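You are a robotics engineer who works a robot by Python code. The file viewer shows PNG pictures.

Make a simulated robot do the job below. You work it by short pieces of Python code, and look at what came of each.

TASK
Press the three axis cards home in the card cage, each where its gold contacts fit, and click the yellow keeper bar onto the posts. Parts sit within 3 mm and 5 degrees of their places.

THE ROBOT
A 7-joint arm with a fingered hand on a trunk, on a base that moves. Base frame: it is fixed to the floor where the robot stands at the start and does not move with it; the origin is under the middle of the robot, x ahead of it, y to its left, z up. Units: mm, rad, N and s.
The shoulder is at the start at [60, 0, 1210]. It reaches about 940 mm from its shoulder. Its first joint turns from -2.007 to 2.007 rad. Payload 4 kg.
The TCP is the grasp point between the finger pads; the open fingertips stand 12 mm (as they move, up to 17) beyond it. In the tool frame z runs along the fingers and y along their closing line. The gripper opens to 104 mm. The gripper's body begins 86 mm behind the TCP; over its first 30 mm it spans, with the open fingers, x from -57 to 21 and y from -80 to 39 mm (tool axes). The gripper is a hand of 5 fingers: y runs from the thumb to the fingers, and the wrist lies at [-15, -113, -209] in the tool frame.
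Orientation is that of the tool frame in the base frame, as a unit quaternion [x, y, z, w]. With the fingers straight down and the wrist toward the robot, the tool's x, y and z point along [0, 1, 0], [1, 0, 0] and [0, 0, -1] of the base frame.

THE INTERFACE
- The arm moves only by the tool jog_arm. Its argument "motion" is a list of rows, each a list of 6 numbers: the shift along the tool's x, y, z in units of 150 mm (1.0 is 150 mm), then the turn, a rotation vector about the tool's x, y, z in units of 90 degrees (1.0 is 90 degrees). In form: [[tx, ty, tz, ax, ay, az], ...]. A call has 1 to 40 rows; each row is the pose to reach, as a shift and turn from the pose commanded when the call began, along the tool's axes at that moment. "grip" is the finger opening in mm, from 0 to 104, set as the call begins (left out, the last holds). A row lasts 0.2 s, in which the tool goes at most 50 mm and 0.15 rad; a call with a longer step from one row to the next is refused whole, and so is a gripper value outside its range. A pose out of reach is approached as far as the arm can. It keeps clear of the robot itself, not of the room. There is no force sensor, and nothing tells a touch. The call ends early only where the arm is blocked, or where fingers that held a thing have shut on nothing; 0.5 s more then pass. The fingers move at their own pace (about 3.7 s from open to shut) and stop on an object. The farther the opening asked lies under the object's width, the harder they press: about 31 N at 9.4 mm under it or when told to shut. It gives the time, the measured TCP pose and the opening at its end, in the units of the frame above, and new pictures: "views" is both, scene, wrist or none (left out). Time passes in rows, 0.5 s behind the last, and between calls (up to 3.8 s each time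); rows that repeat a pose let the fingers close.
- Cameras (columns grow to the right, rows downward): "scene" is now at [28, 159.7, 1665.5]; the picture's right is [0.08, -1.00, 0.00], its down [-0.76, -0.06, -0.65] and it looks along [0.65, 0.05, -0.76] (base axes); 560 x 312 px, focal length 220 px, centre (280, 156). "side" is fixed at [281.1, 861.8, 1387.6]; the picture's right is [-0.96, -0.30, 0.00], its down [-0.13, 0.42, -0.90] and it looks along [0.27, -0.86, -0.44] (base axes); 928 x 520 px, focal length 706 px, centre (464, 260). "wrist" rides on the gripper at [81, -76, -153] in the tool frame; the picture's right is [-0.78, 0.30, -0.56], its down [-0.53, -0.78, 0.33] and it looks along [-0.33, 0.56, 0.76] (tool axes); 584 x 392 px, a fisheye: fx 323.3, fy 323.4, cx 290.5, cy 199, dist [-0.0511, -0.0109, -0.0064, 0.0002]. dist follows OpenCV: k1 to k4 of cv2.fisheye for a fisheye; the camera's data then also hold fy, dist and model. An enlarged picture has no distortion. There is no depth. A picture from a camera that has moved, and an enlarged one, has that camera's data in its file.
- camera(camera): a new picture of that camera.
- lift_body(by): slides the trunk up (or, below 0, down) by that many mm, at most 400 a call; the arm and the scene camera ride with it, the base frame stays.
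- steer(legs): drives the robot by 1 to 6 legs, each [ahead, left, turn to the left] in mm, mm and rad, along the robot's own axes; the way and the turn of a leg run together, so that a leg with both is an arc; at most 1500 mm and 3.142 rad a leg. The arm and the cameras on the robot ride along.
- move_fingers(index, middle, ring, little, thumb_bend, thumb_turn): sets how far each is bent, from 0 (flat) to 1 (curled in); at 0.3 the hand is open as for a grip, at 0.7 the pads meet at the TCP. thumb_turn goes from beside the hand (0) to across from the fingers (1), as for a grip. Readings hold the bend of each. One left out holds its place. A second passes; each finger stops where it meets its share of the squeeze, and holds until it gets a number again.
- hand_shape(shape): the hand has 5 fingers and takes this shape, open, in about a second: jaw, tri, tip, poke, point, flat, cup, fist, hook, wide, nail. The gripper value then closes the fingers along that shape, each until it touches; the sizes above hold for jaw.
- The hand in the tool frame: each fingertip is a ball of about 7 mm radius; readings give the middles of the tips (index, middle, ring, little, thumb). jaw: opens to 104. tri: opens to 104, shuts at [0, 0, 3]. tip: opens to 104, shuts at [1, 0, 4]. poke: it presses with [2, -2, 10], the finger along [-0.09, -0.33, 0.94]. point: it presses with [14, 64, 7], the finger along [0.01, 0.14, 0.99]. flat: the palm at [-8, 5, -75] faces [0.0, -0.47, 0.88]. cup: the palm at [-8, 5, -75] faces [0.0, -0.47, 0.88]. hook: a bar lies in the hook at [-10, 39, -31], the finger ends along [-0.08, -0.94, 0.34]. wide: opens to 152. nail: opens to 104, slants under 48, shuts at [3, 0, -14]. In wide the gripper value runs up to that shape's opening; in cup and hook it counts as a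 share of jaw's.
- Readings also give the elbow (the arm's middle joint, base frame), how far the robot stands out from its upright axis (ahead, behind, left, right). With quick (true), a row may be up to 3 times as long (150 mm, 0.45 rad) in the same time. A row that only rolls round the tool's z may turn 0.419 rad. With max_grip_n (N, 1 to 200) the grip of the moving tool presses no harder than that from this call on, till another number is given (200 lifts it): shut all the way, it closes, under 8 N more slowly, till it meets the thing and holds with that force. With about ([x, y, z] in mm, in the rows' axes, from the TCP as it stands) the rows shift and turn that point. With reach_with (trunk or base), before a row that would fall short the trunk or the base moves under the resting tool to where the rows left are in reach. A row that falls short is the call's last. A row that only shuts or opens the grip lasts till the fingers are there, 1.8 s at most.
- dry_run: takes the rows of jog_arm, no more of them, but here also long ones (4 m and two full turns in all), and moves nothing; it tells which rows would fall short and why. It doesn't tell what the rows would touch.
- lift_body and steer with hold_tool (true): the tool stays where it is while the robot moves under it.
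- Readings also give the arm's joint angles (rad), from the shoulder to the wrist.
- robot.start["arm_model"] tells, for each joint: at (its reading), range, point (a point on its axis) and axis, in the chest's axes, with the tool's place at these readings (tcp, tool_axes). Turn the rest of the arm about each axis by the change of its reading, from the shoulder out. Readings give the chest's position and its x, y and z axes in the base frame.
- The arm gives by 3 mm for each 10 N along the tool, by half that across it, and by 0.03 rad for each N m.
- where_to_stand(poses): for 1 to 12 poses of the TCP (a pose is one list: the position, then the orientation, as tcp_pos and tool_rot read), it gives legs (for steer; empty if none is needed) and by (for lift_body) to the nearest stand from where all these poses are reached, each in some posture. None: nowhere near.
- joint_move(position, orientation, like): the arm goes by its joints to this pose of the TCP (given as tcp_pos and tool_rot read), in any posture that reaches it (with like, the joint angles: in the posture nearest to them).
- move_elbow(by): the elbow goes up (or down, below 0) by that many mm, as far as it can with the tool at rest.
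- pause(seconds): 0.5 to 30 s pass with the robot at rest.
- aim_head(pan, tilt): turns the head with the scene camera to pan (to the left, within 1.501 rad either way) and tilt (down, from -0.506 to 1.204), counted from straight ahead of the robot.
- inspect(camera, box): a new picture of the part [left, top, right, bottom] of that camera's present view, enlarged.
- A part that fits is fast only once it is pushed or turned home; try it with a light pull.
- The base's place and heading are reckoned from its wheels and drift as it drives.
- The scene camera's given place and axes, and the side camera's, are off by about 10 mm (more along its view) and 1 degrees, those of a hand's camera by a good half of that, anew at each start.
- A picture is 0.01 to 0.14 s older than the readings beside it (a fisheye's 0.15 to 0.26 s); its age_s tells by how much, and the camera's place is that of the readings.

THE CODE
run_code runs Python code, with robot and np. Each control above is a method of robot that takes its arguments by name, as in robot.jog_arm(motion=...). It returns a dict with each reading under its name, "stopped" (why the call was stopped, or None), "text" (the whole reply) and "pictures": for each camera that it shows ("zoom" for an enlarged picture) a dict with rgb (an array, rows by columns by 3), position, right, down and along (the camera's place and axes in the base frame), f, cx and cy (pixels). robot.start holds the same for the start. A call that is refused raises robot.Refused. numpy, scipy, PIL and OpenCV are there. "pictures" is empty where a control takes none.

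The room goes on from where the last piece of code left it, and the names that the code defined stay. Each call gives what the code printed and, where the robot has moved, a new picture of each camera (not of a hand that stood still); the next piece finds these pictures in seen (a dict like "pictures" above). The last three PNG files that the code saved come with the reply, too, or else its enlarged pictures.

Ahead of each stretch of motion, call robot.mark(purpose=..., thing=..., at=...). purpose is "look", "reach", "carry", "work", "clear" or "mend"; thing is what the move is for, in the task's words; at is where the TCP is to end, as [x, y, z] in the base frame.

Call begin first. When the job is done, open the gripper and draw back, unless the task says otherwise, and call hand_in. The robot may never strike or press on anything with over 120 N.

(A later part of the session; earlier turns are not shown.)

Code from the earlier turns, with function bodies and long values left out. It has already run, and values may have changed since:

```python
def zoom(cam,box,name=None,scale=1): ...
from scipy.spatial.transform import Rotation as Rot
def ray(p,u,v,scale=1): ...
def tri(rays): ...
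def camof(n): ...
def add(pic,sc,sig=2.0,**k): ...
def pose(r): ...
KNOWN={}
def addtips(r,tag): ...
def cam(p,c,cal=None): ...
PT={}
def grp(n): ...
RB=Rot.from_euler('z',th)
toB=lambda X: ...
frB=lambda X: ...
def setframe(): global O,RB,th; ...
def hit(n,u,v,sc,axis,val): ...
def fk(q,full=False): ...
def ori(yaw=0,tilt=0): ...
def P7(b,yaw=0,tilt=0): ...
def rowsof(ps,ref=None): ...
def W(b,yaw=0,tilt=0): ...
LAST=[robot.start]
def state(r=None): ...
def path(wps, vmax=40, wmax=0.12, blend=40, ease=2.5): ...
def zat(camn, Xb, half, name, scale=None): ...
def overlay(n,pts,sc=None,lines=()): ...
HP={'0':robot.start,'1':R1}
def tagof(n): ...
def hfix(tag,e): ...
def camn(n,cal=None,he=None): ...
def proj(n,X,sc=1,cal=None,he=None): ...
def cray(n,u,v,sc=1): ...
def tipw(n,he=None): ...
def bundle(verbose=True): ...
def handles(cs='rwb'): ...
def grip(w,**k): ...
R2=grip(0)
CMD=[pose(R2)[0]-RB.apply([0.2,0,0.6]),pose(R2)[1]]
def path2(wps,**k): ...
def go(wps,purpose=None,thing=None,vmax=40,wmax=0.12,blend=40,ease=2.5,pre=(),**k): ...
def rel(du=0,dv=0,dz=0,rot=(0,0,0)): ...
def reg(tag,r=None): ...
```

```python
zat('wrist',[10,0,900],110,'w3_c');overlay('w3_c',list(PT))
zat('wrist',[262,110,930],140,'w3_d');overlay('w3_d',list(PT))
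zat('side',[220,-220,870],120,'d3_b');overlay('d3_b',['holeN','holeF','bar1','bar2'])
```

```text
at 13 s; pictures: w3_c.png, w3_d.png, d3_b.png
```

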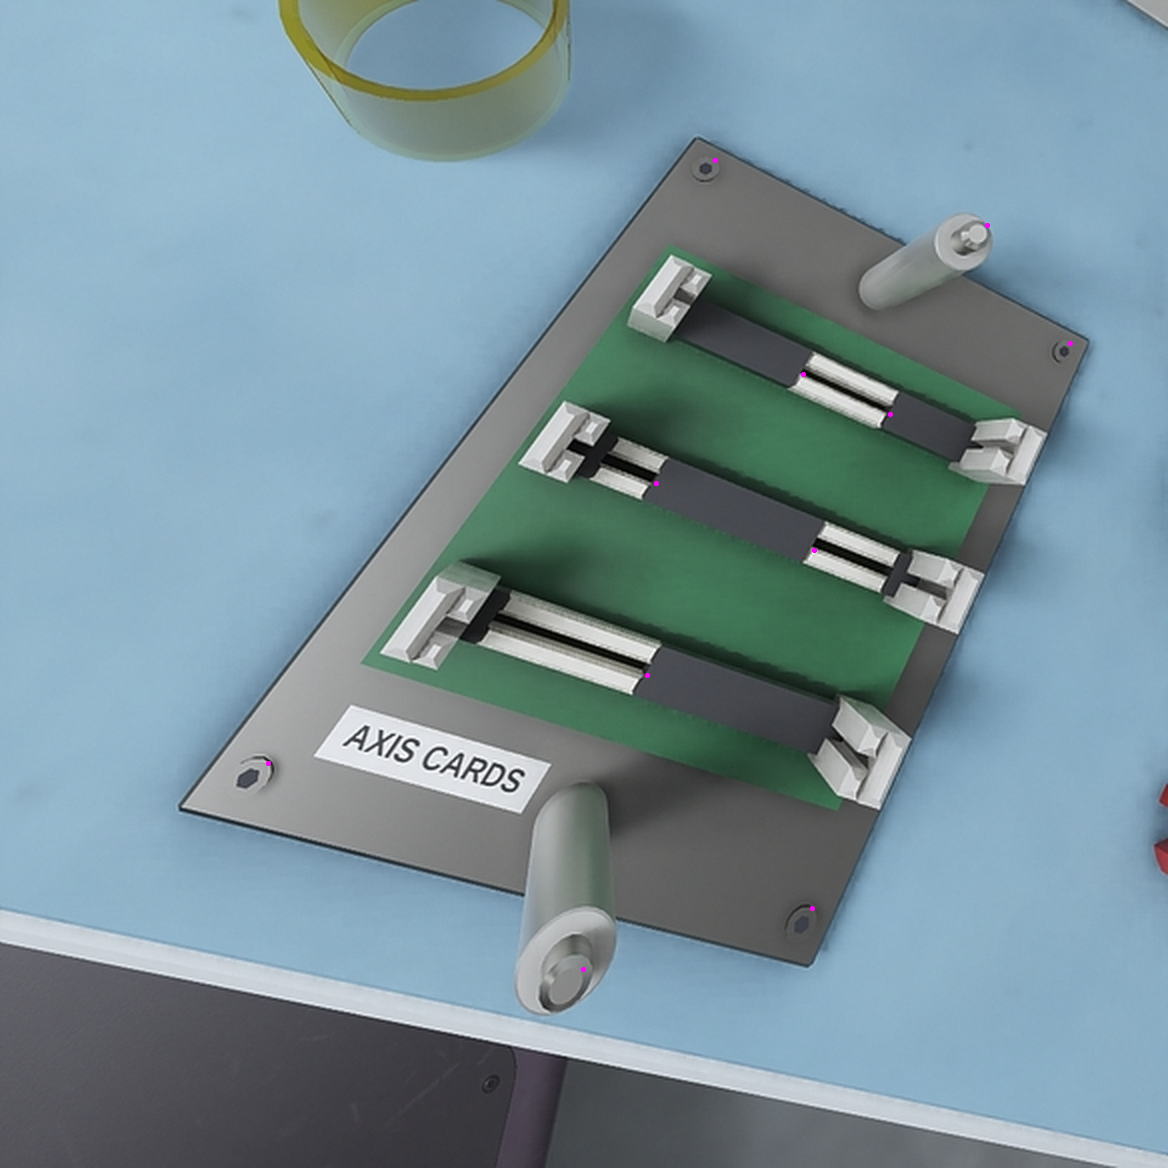

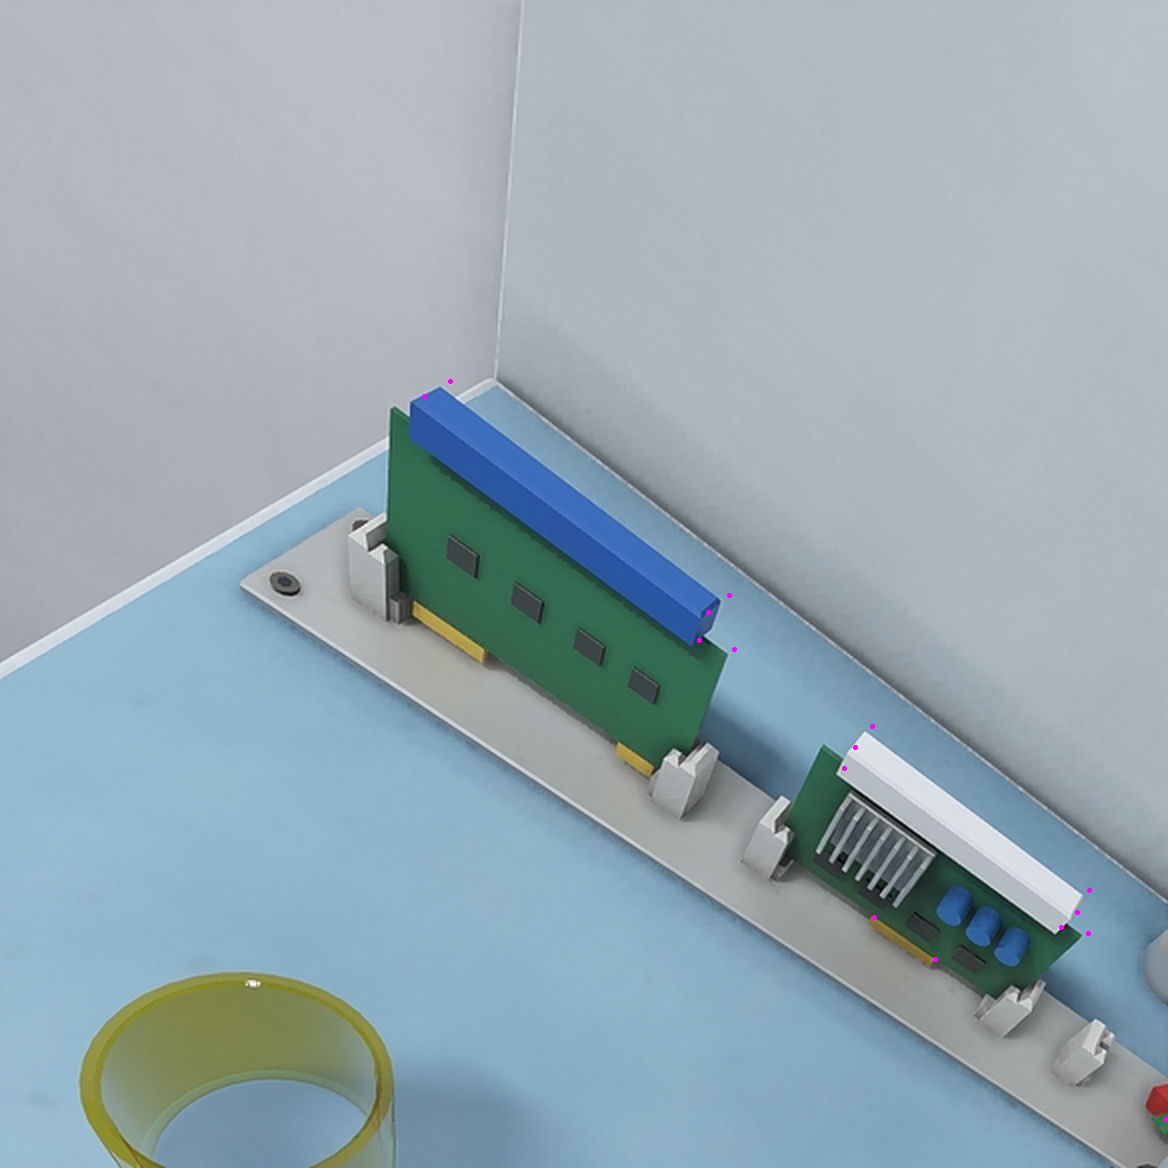

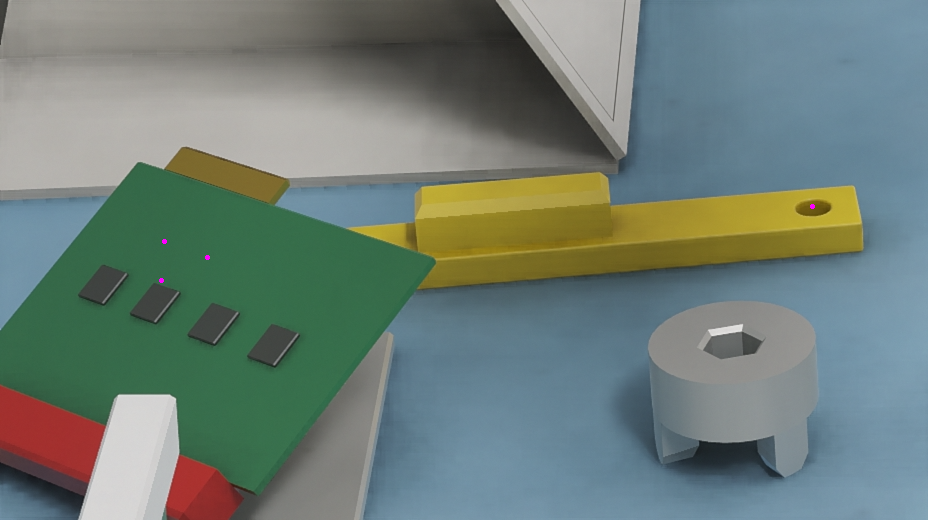

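```python
add('w3_c',2,2,scrFL=(705,168),scrFR=(1064,351),pinF=(975,236),scrNL=(248,778),scrNR=(801,924),pinN=(564,988),sFa=(792,385),sFb=(881,427),sMa=(644,496),sMb=(803,563),sNb=(634,693))
add('w3_d',2,2.5,bNL=(412,403),bFL=(441,387),bFR=(720,600),bNR=(699,619),bNRb=(692,646),wFL=(865,732),wNL=(848,753),wNLb=(837,773),wFR=(1082,895),wNRb=(1056,933))
add('w2_a',2,3,rscrN=(901,1054))
import inspect as _i
bundle(False);handles('wb');print(toB(PT['pinN']),toB(PT['pinF']))
```

```text
scene [ 1.1   0.38 -0.59] [-0.14  0.75  0.27]
side [ 1.7  -0.16 -1.51] [-0.19  0.4  -0.11]
wrist [3.07 2.36 3.48] [ 0.41  0.02 -0.23]
hand 0 [-0.65 -0.03 -0.38] [ 0.02  0.09 -0.03]
hand 1 [-0.37  0.51 -0.1 ] [0.01 0.04 0.04]
hand 2 [ 0.12 -0.19  0.17] [-0.01 -0.    0.01]
hand 3 [ 2.33 -0.86  0.29] [ 0.02 -0.08  0.03]
cost 75.0342751773573 395 sd pinF [0.89 0.73 0.84]
w [260.31  40.24 958.54] 0.0769817188575892 [255.17  -5.84 945.48] [258.68 -14.97 947.75]
b [268.65 190.01 958.53] -0.2682935702205627 [261.72 144.34 946.27] [267.22 134.98 946.82]
[-78.69   0.25 978.6 ] [ 77.23   0.21 978.6 ]
at 13 s; pictures: none, as the robot has not moved
```

```python
setframe();handles('wb')
go([W([240,40,1030]),W([261.5,42,1000]),W([261.5,42,955.5])],'reach','white axis card',grip=30,vmax=35,blend=25)
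reg('4')
zat('side',[261,45,950],45,'d4_a');zat('wrist',[261,50,945],55,'w4_a')
for n in('d4_a','w4_a'):overlay(n,['T4','I4','M4','wNL','wFL','wNLb','wNRb','wFR'])
```

```text
[464.78 148.29 978.6 ] 22.970336920875365
w [261.07  39.8  958.54] 0.03277185151852166 [255.9   -6.27 945.48] [259.4  -15.4  947.75]
b [269.53 189.57 958.53] -0.312503437559645 [262.56 143.91 946.27] [268.05 134.54 946.82]
10 rows; cmdB [261.5  42.  955.5]
t 15.3 tcpB [263.15  42.7  953.8 ] yaw,aboutV,aboutU [ 0.19 -0.03  0.16] grip 29.2 stopped None
  tips [[8.5, 22.2, 3.5], [-7.1, 21.6, 4.0], [-24.5, -8.1, -55.0], [-35.7, -8.7, -62.1], [0.0, -23.2, 3.4]] 
  q [-0.44, 1.054, -0.056, 1.19, 0.147, 0.251, -0.105] chest [2.0, 2.0, 1210.3] base [-3.3, 1.4, -0.002]
at 15 s; pictures: scene, wrist, side, d4_a.png, w4_a.png
```

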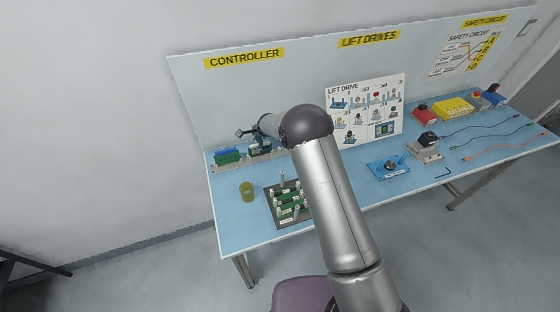

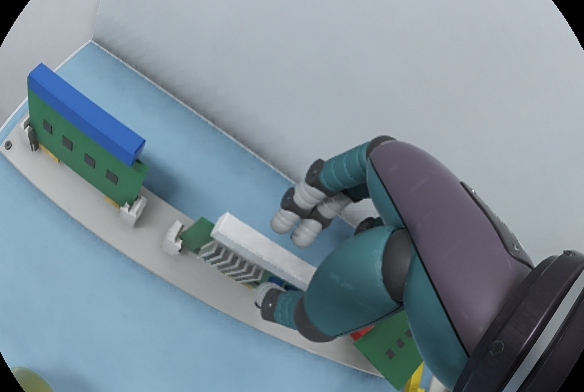

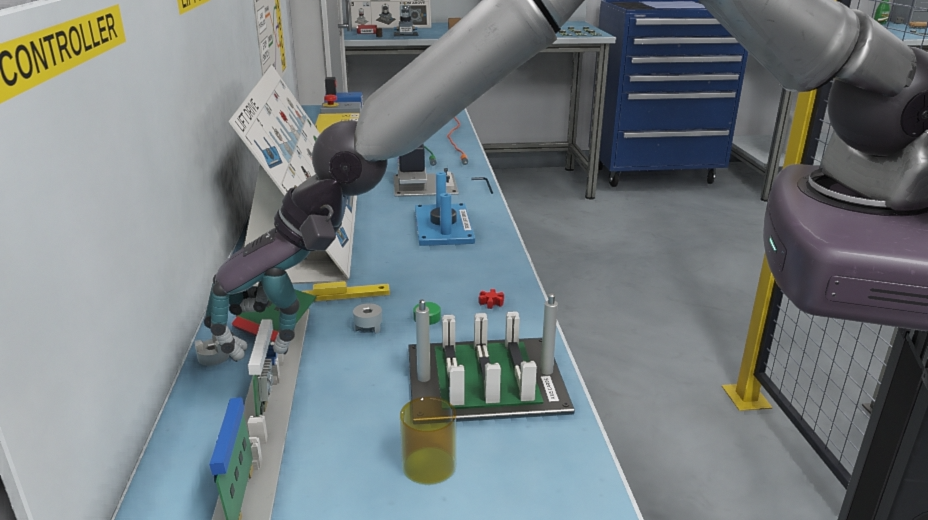

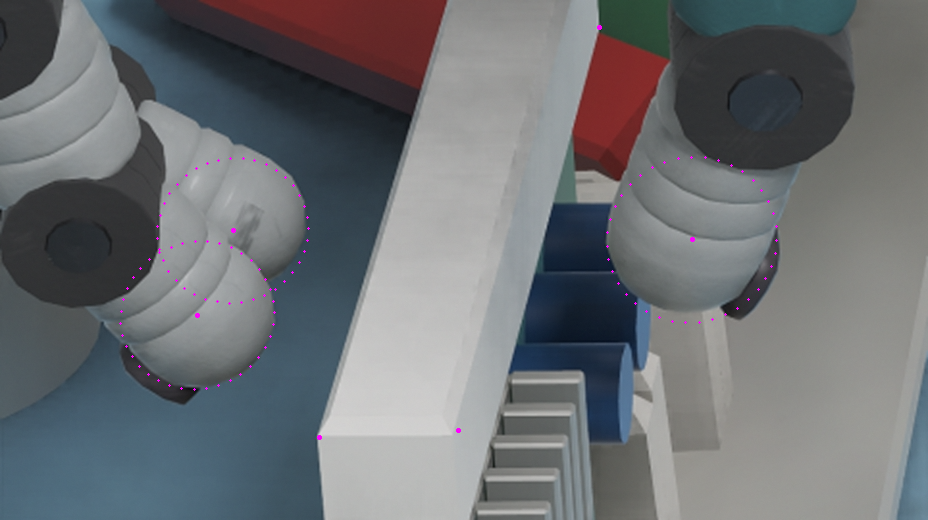

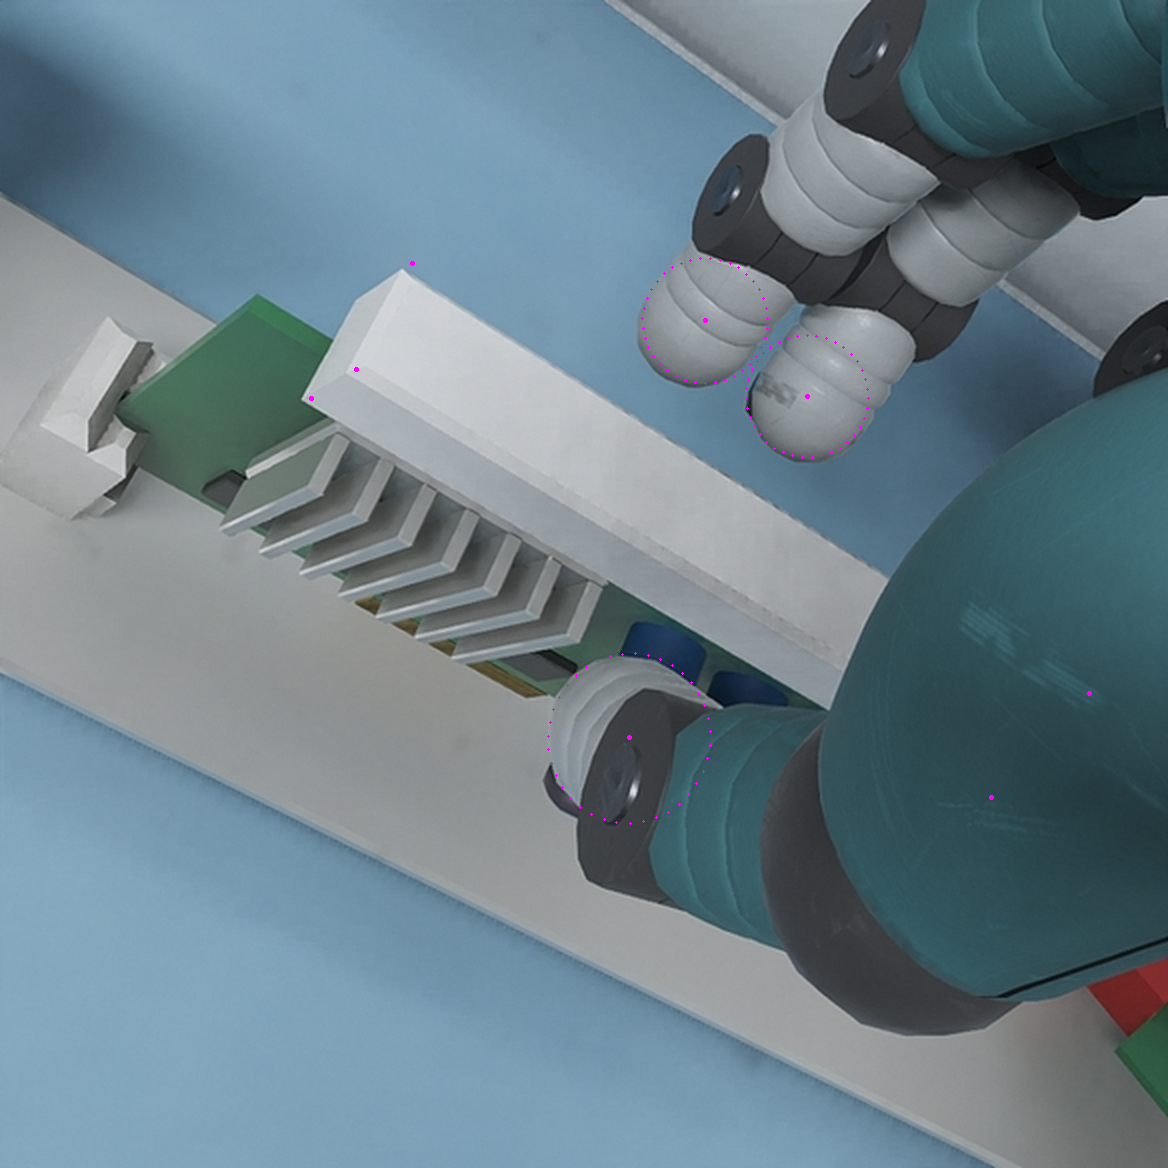

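```python
go([],'reach','white axis card',pre=[rel(du=-1.4,dz=2)]*7,grip=0,max_grip_n=10)
reg('5')
zat('side',[261,45,950],45,'d5_a');zat('wrist',[261,50,945],55,'w5_a')
for n in('d5_a','w5_a'):overlay(n,['T5','I5','M5','wNL','wFL','wNLb','wNRb','wFR'])
```

```text
7 rows; cmdB [260.1  42.  957.5]
t 17.3 tcpB [261.84  41.41 956.7 ] yaw,aboutV,aboutU [ 0.19 -0.03  0.16] grip 6.1 stopped None
  tips [[9.9, 9.5, 3.5], [-8.1, 10.5, 4.3], [-25.1, -6.4, -63.3], [-36.2, -7.1, -68.2], [0.4, -12.9, 3.5]] 
  q [-0.442, 1.044, -0.056, 1.203, 0.147, 0.25, -0.103] chest [2.4, 2.1, 1210.3] base [-3.3, 1.4, -0.002]
at 17 s; pictures: scene, wrist, side, d5_a.png, w5_a.png
```

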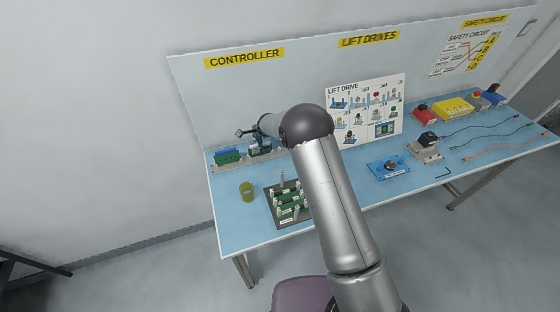

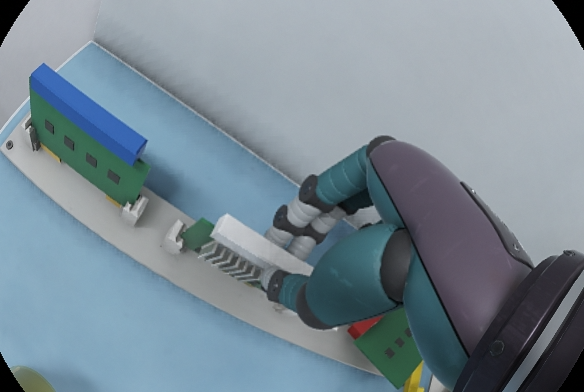

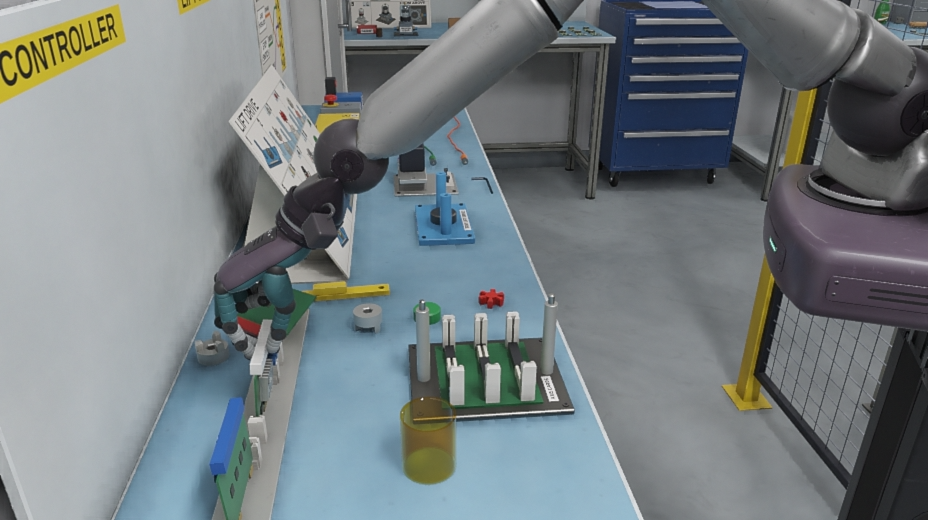

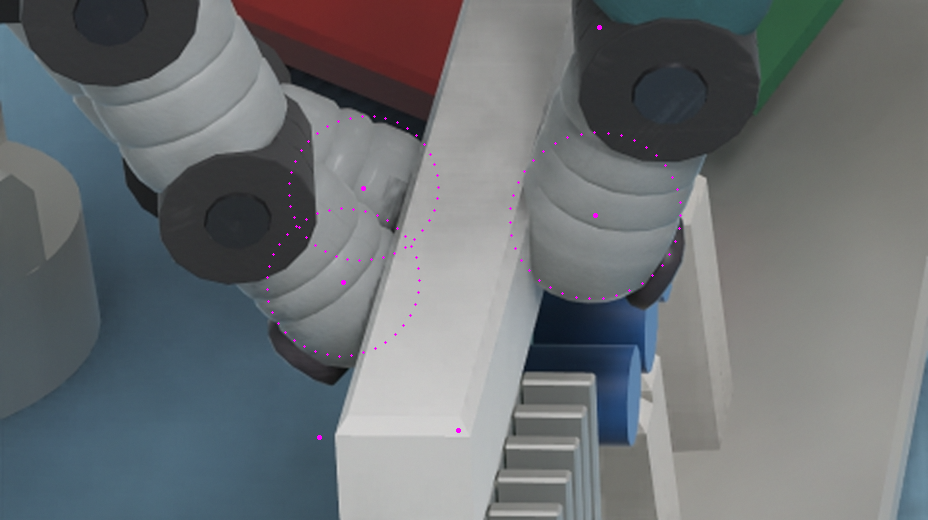

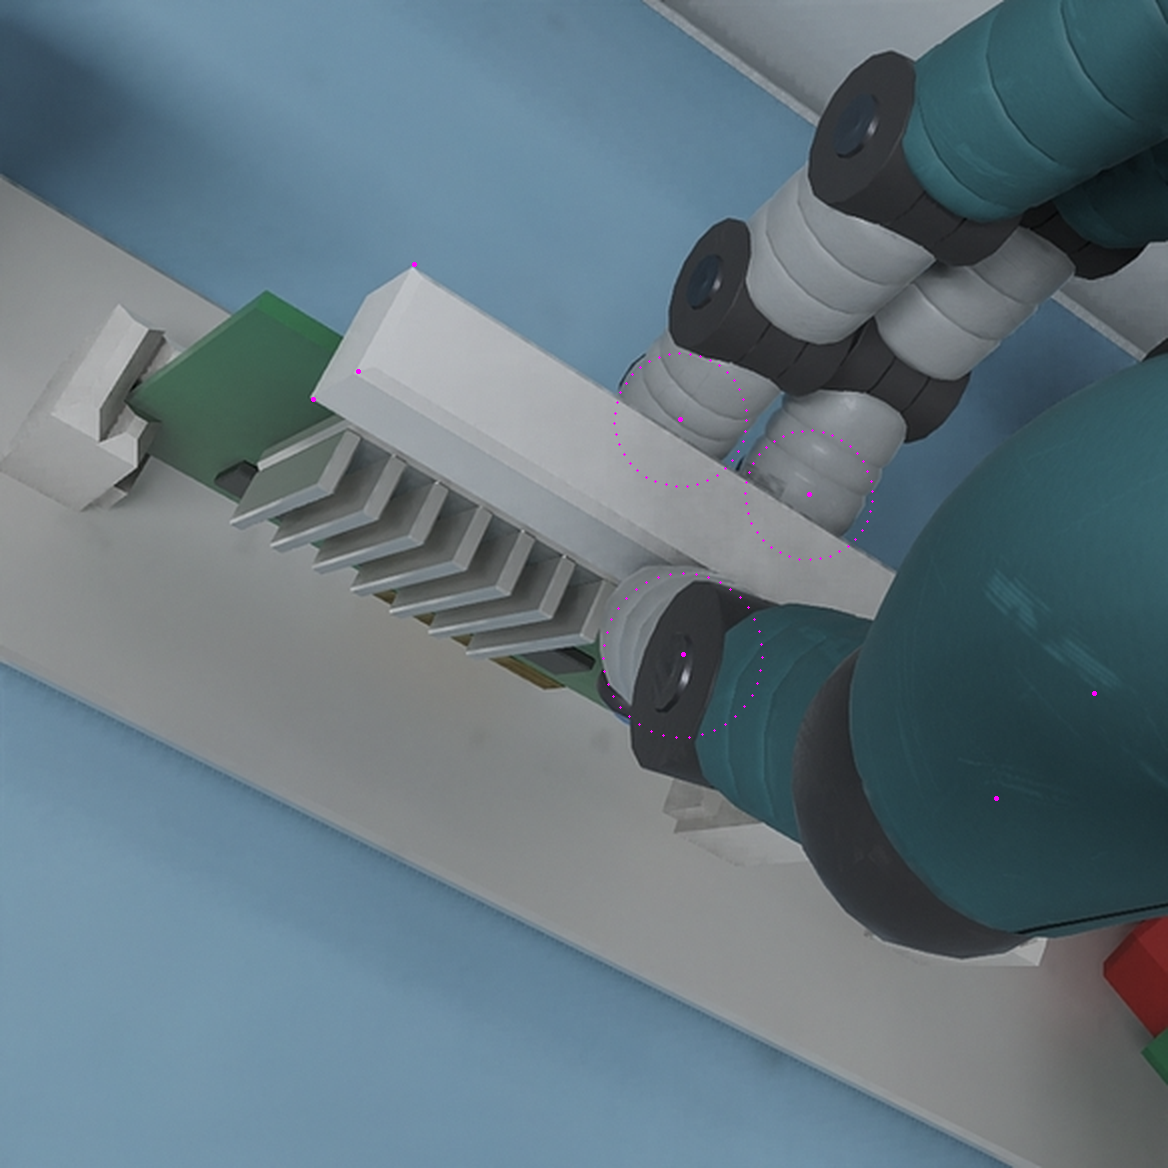

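```python
go([],'carry','white axis card',pre=[rel(du=min(1,z/6),dz=z) for z in(2,5,9,13,16)])
reg('6')
zat('side',[261,45,940],110,'d6_a');zat('wrist',toB(LAST[0]['tcp_pos'])+[-0.8,8.6,-11.7],55,'w6_a')
```

```text
5 rows; cmdB [261.1  42.  973.5]
t 18.8 tcpB [261.48  42.87 973.3 ] yaw,aboutV,aboutU [0.19 0.03 0.25] grip 5.7 stopped None
  tips [[9.6, 9.4, 3.3], [-8.2, 9.4, 3.6], [-25.1, -5.8, -64.9], [-37.2, -5.5, -71.2], [0.4, -12.9, 3.5]] 
  q [-0.442, 1.012, -0.059, 1.208, 0.143, 0.278, -0.101] chest [2.0, 2.0, 1210.3] base [-3.3, 1.4, -0.002]
at 19 s; pictures: scene, wrist, side, d6_a.png, w6_a.png
```

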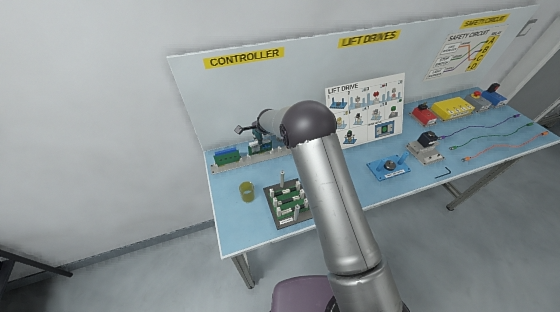

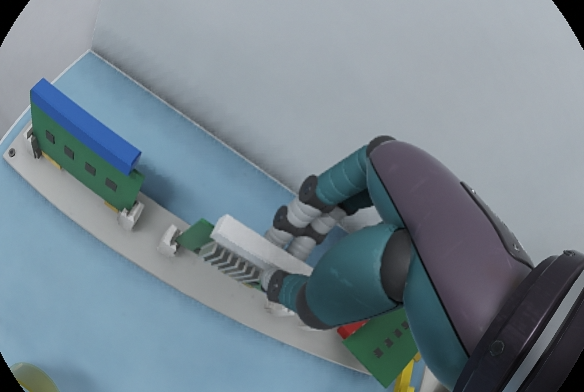

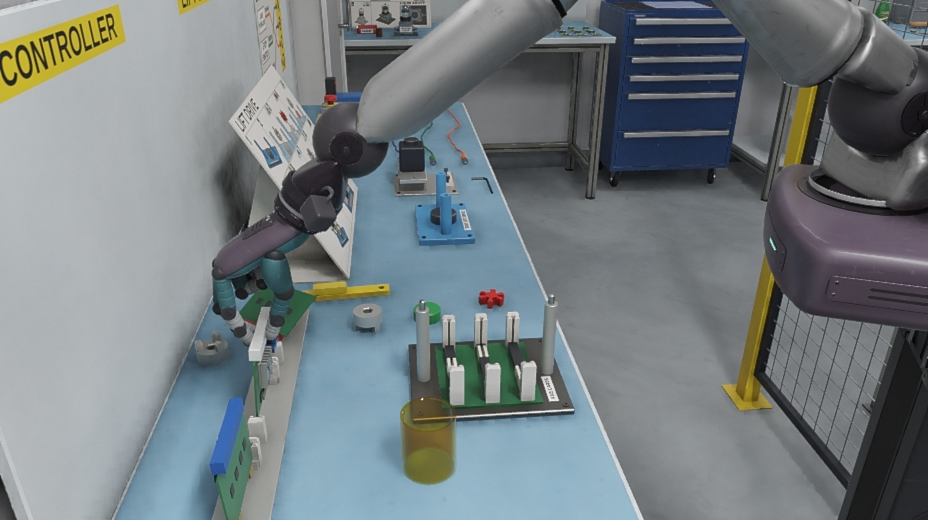

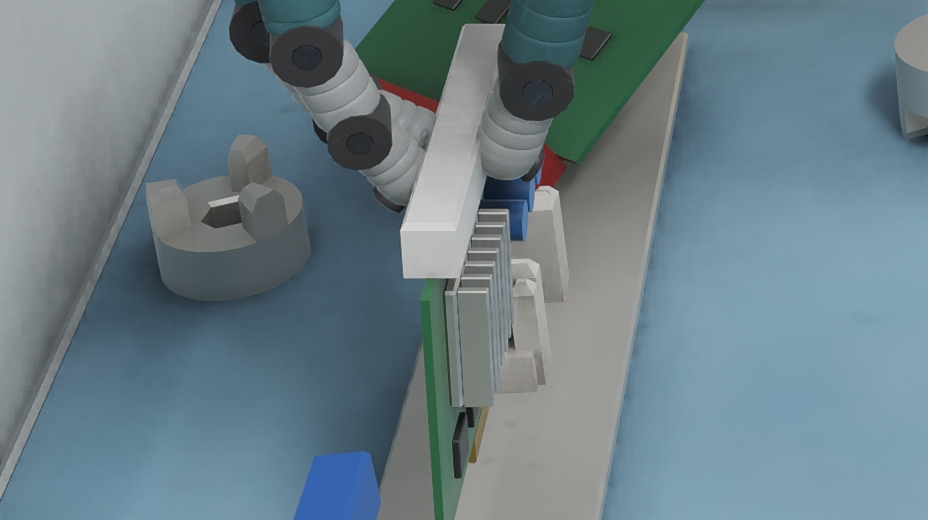

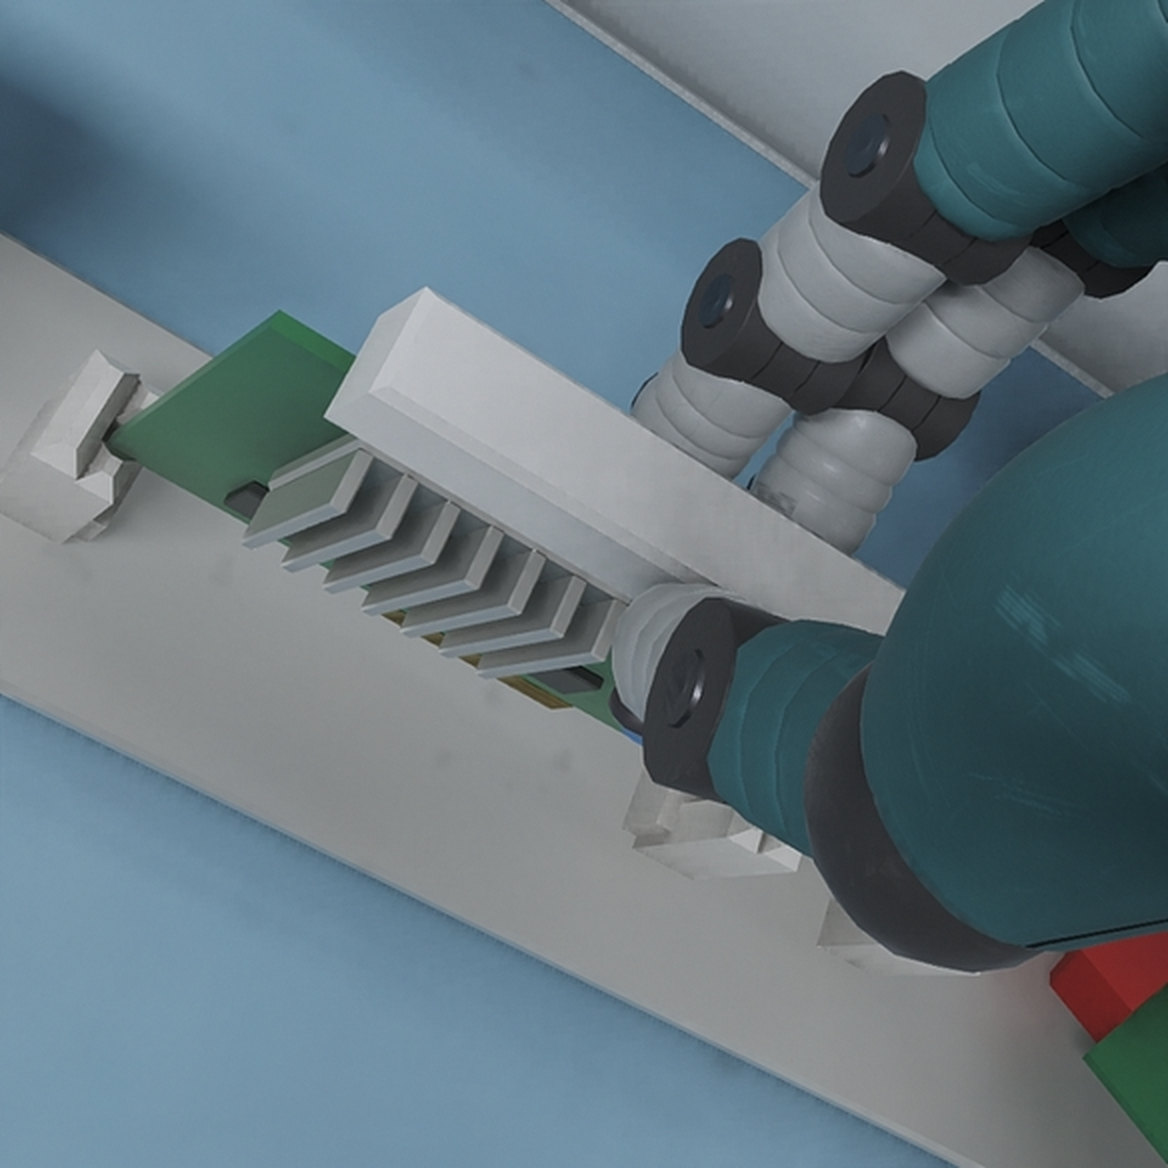

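```python
go([],pre=[rel(dz=z) for z in(2,5,8,11,13)])
reg('7')
zat('side',[261,45,950],130,'d7_a');zat('wrist',toB(LAST[0]['tcp_pos'])+[-0.8,8.6,-11.7],55,'w7_a')
```

```text
5 rows; cmdB [261.1  42.  986.5]
t 20.1 tcpB [260.64  42.68 986.  ] yaw,aboutV,aboutU [0.19 0.03 0.25] grip 5.7 stopped None
  tips [[9.6, 9.4, 3.3], [-8.2, 9.4, 3.6], [-25.1, -5.8, -64.9], [-37.2, -5.5, -71.2], [0.4, -12.9, 3.5]] 
  q [-0.447, 0.99, -0.065, 1.21, 0.141, 0.298, -0.096] chest [2.0, 2.0, 1210.3] base [-3.3, 1.4, -0.002]
at 20 s; pictures: scene, wrist, side, d7_a.png, w7_a.png
```

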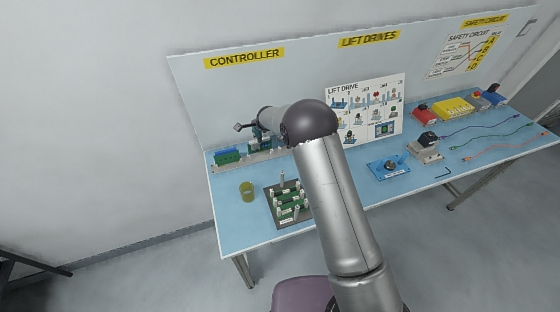

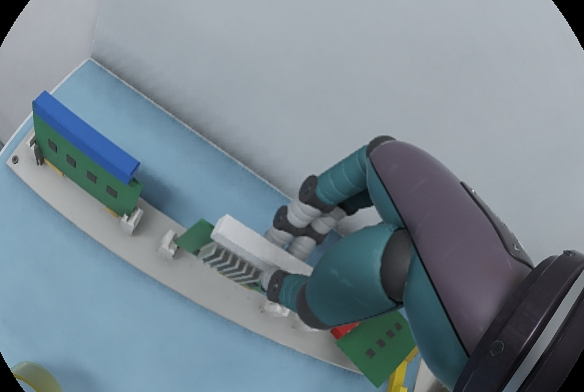

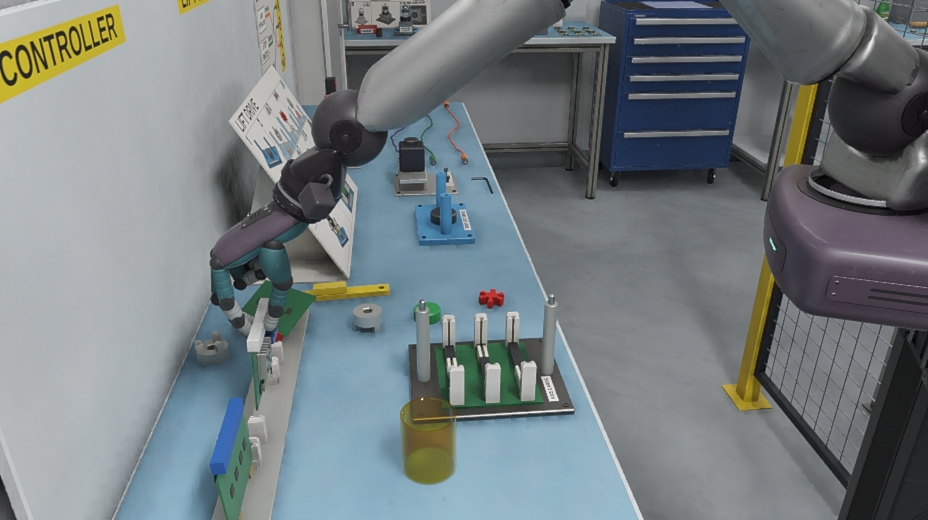

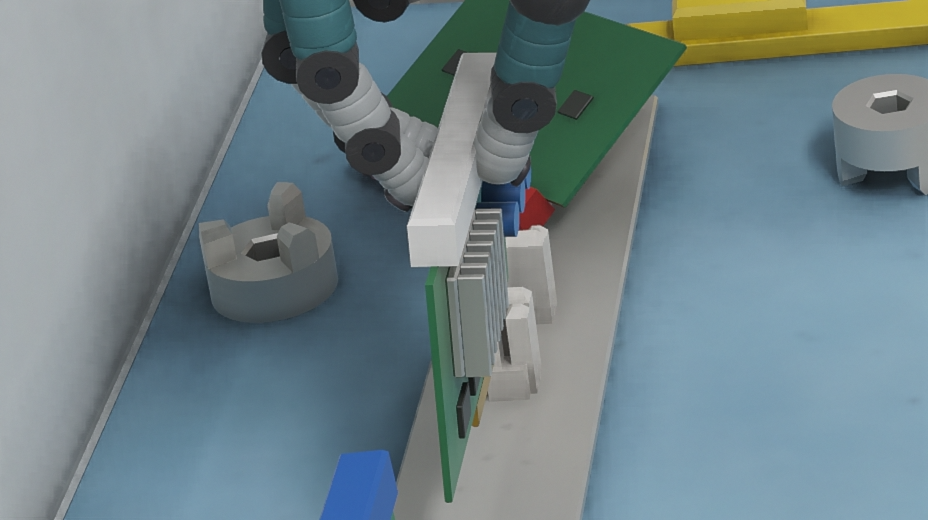

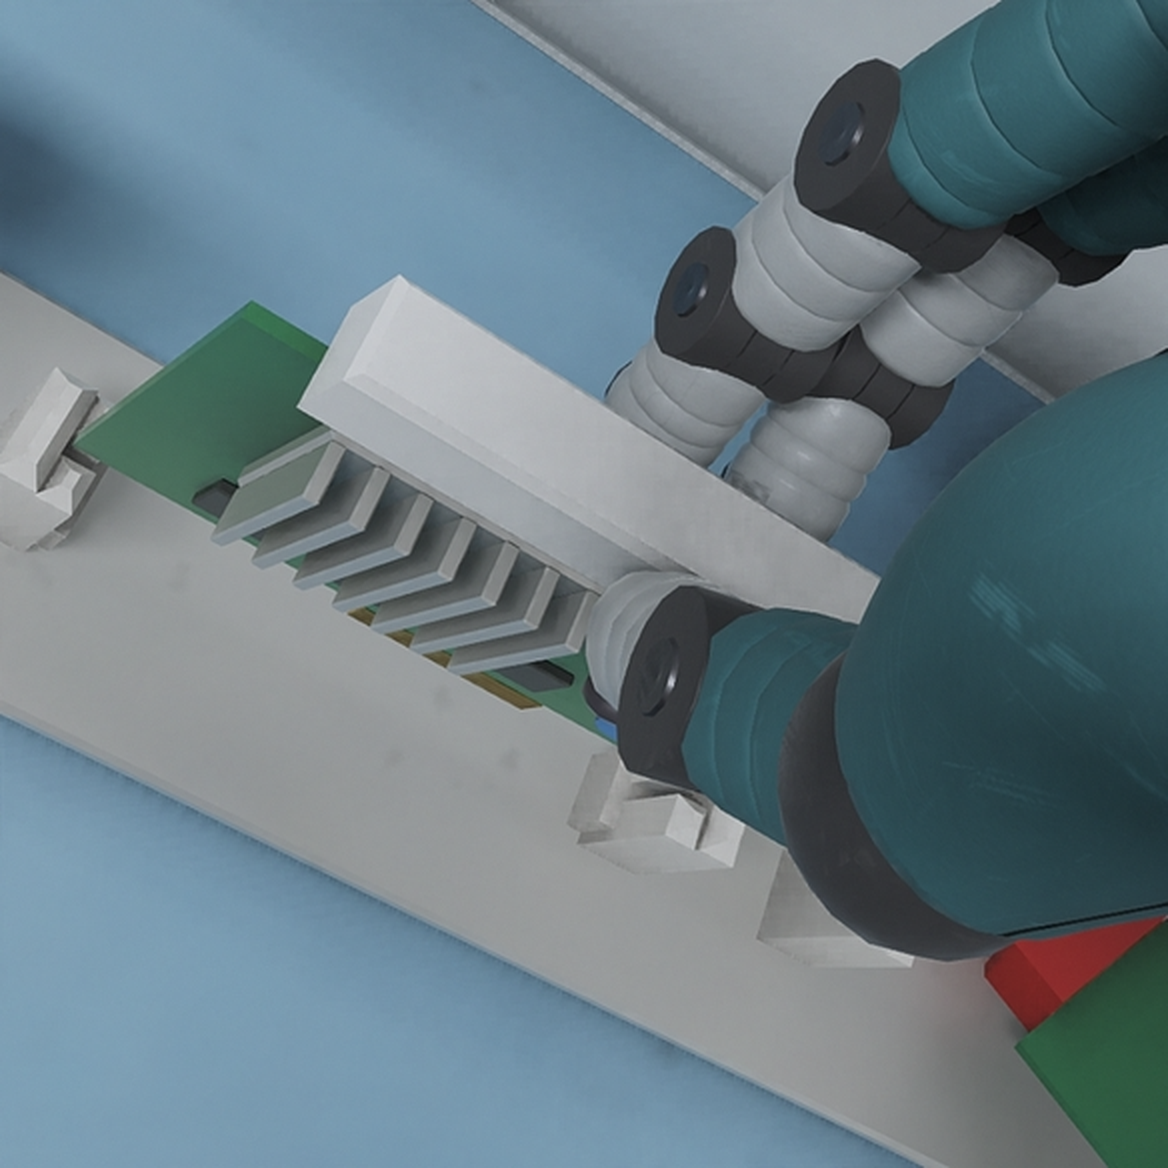

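```python
go([W([255,42,1030]),W([160,22,1092]),W([43,2,1092]),W([43,2,1018])],'carry','white axis card',vmax=24,blend=22,ease=3)
reg('8')
zat('side',[42,0,965],130,'d8_a');zat('wrist',[42,15,960],80,'w8_a');zat('scene',[42,0,955],110,'s8_a')
```

```text
18 rows; cmdB [  43.    2. 1018.]
t 24.1 tcpB [  42.71    2.33 1017.5 ] yaw,aboutV,aboutU [0.19 0.13 0.19] grip 5.7 stopped None
  tips [[9.6, 9.4, 3.3], [-8.2, 9.4, 3.6], [-25.1, -3.7, -65.4], [-37.2, -5.5, -71.2], [0.4, -12.9, 3.5]] 
  q [-0.145, 0.497, 0.185, 2.061, 0.178, -0.052, -0.307] chest [1.4, 1.2, 1209.9] base [-3.3, 1.4, -0.002]
at 24 s; pictures: scene, wrist, side, d8_a.png, w8_a.png, s8_a.png
```

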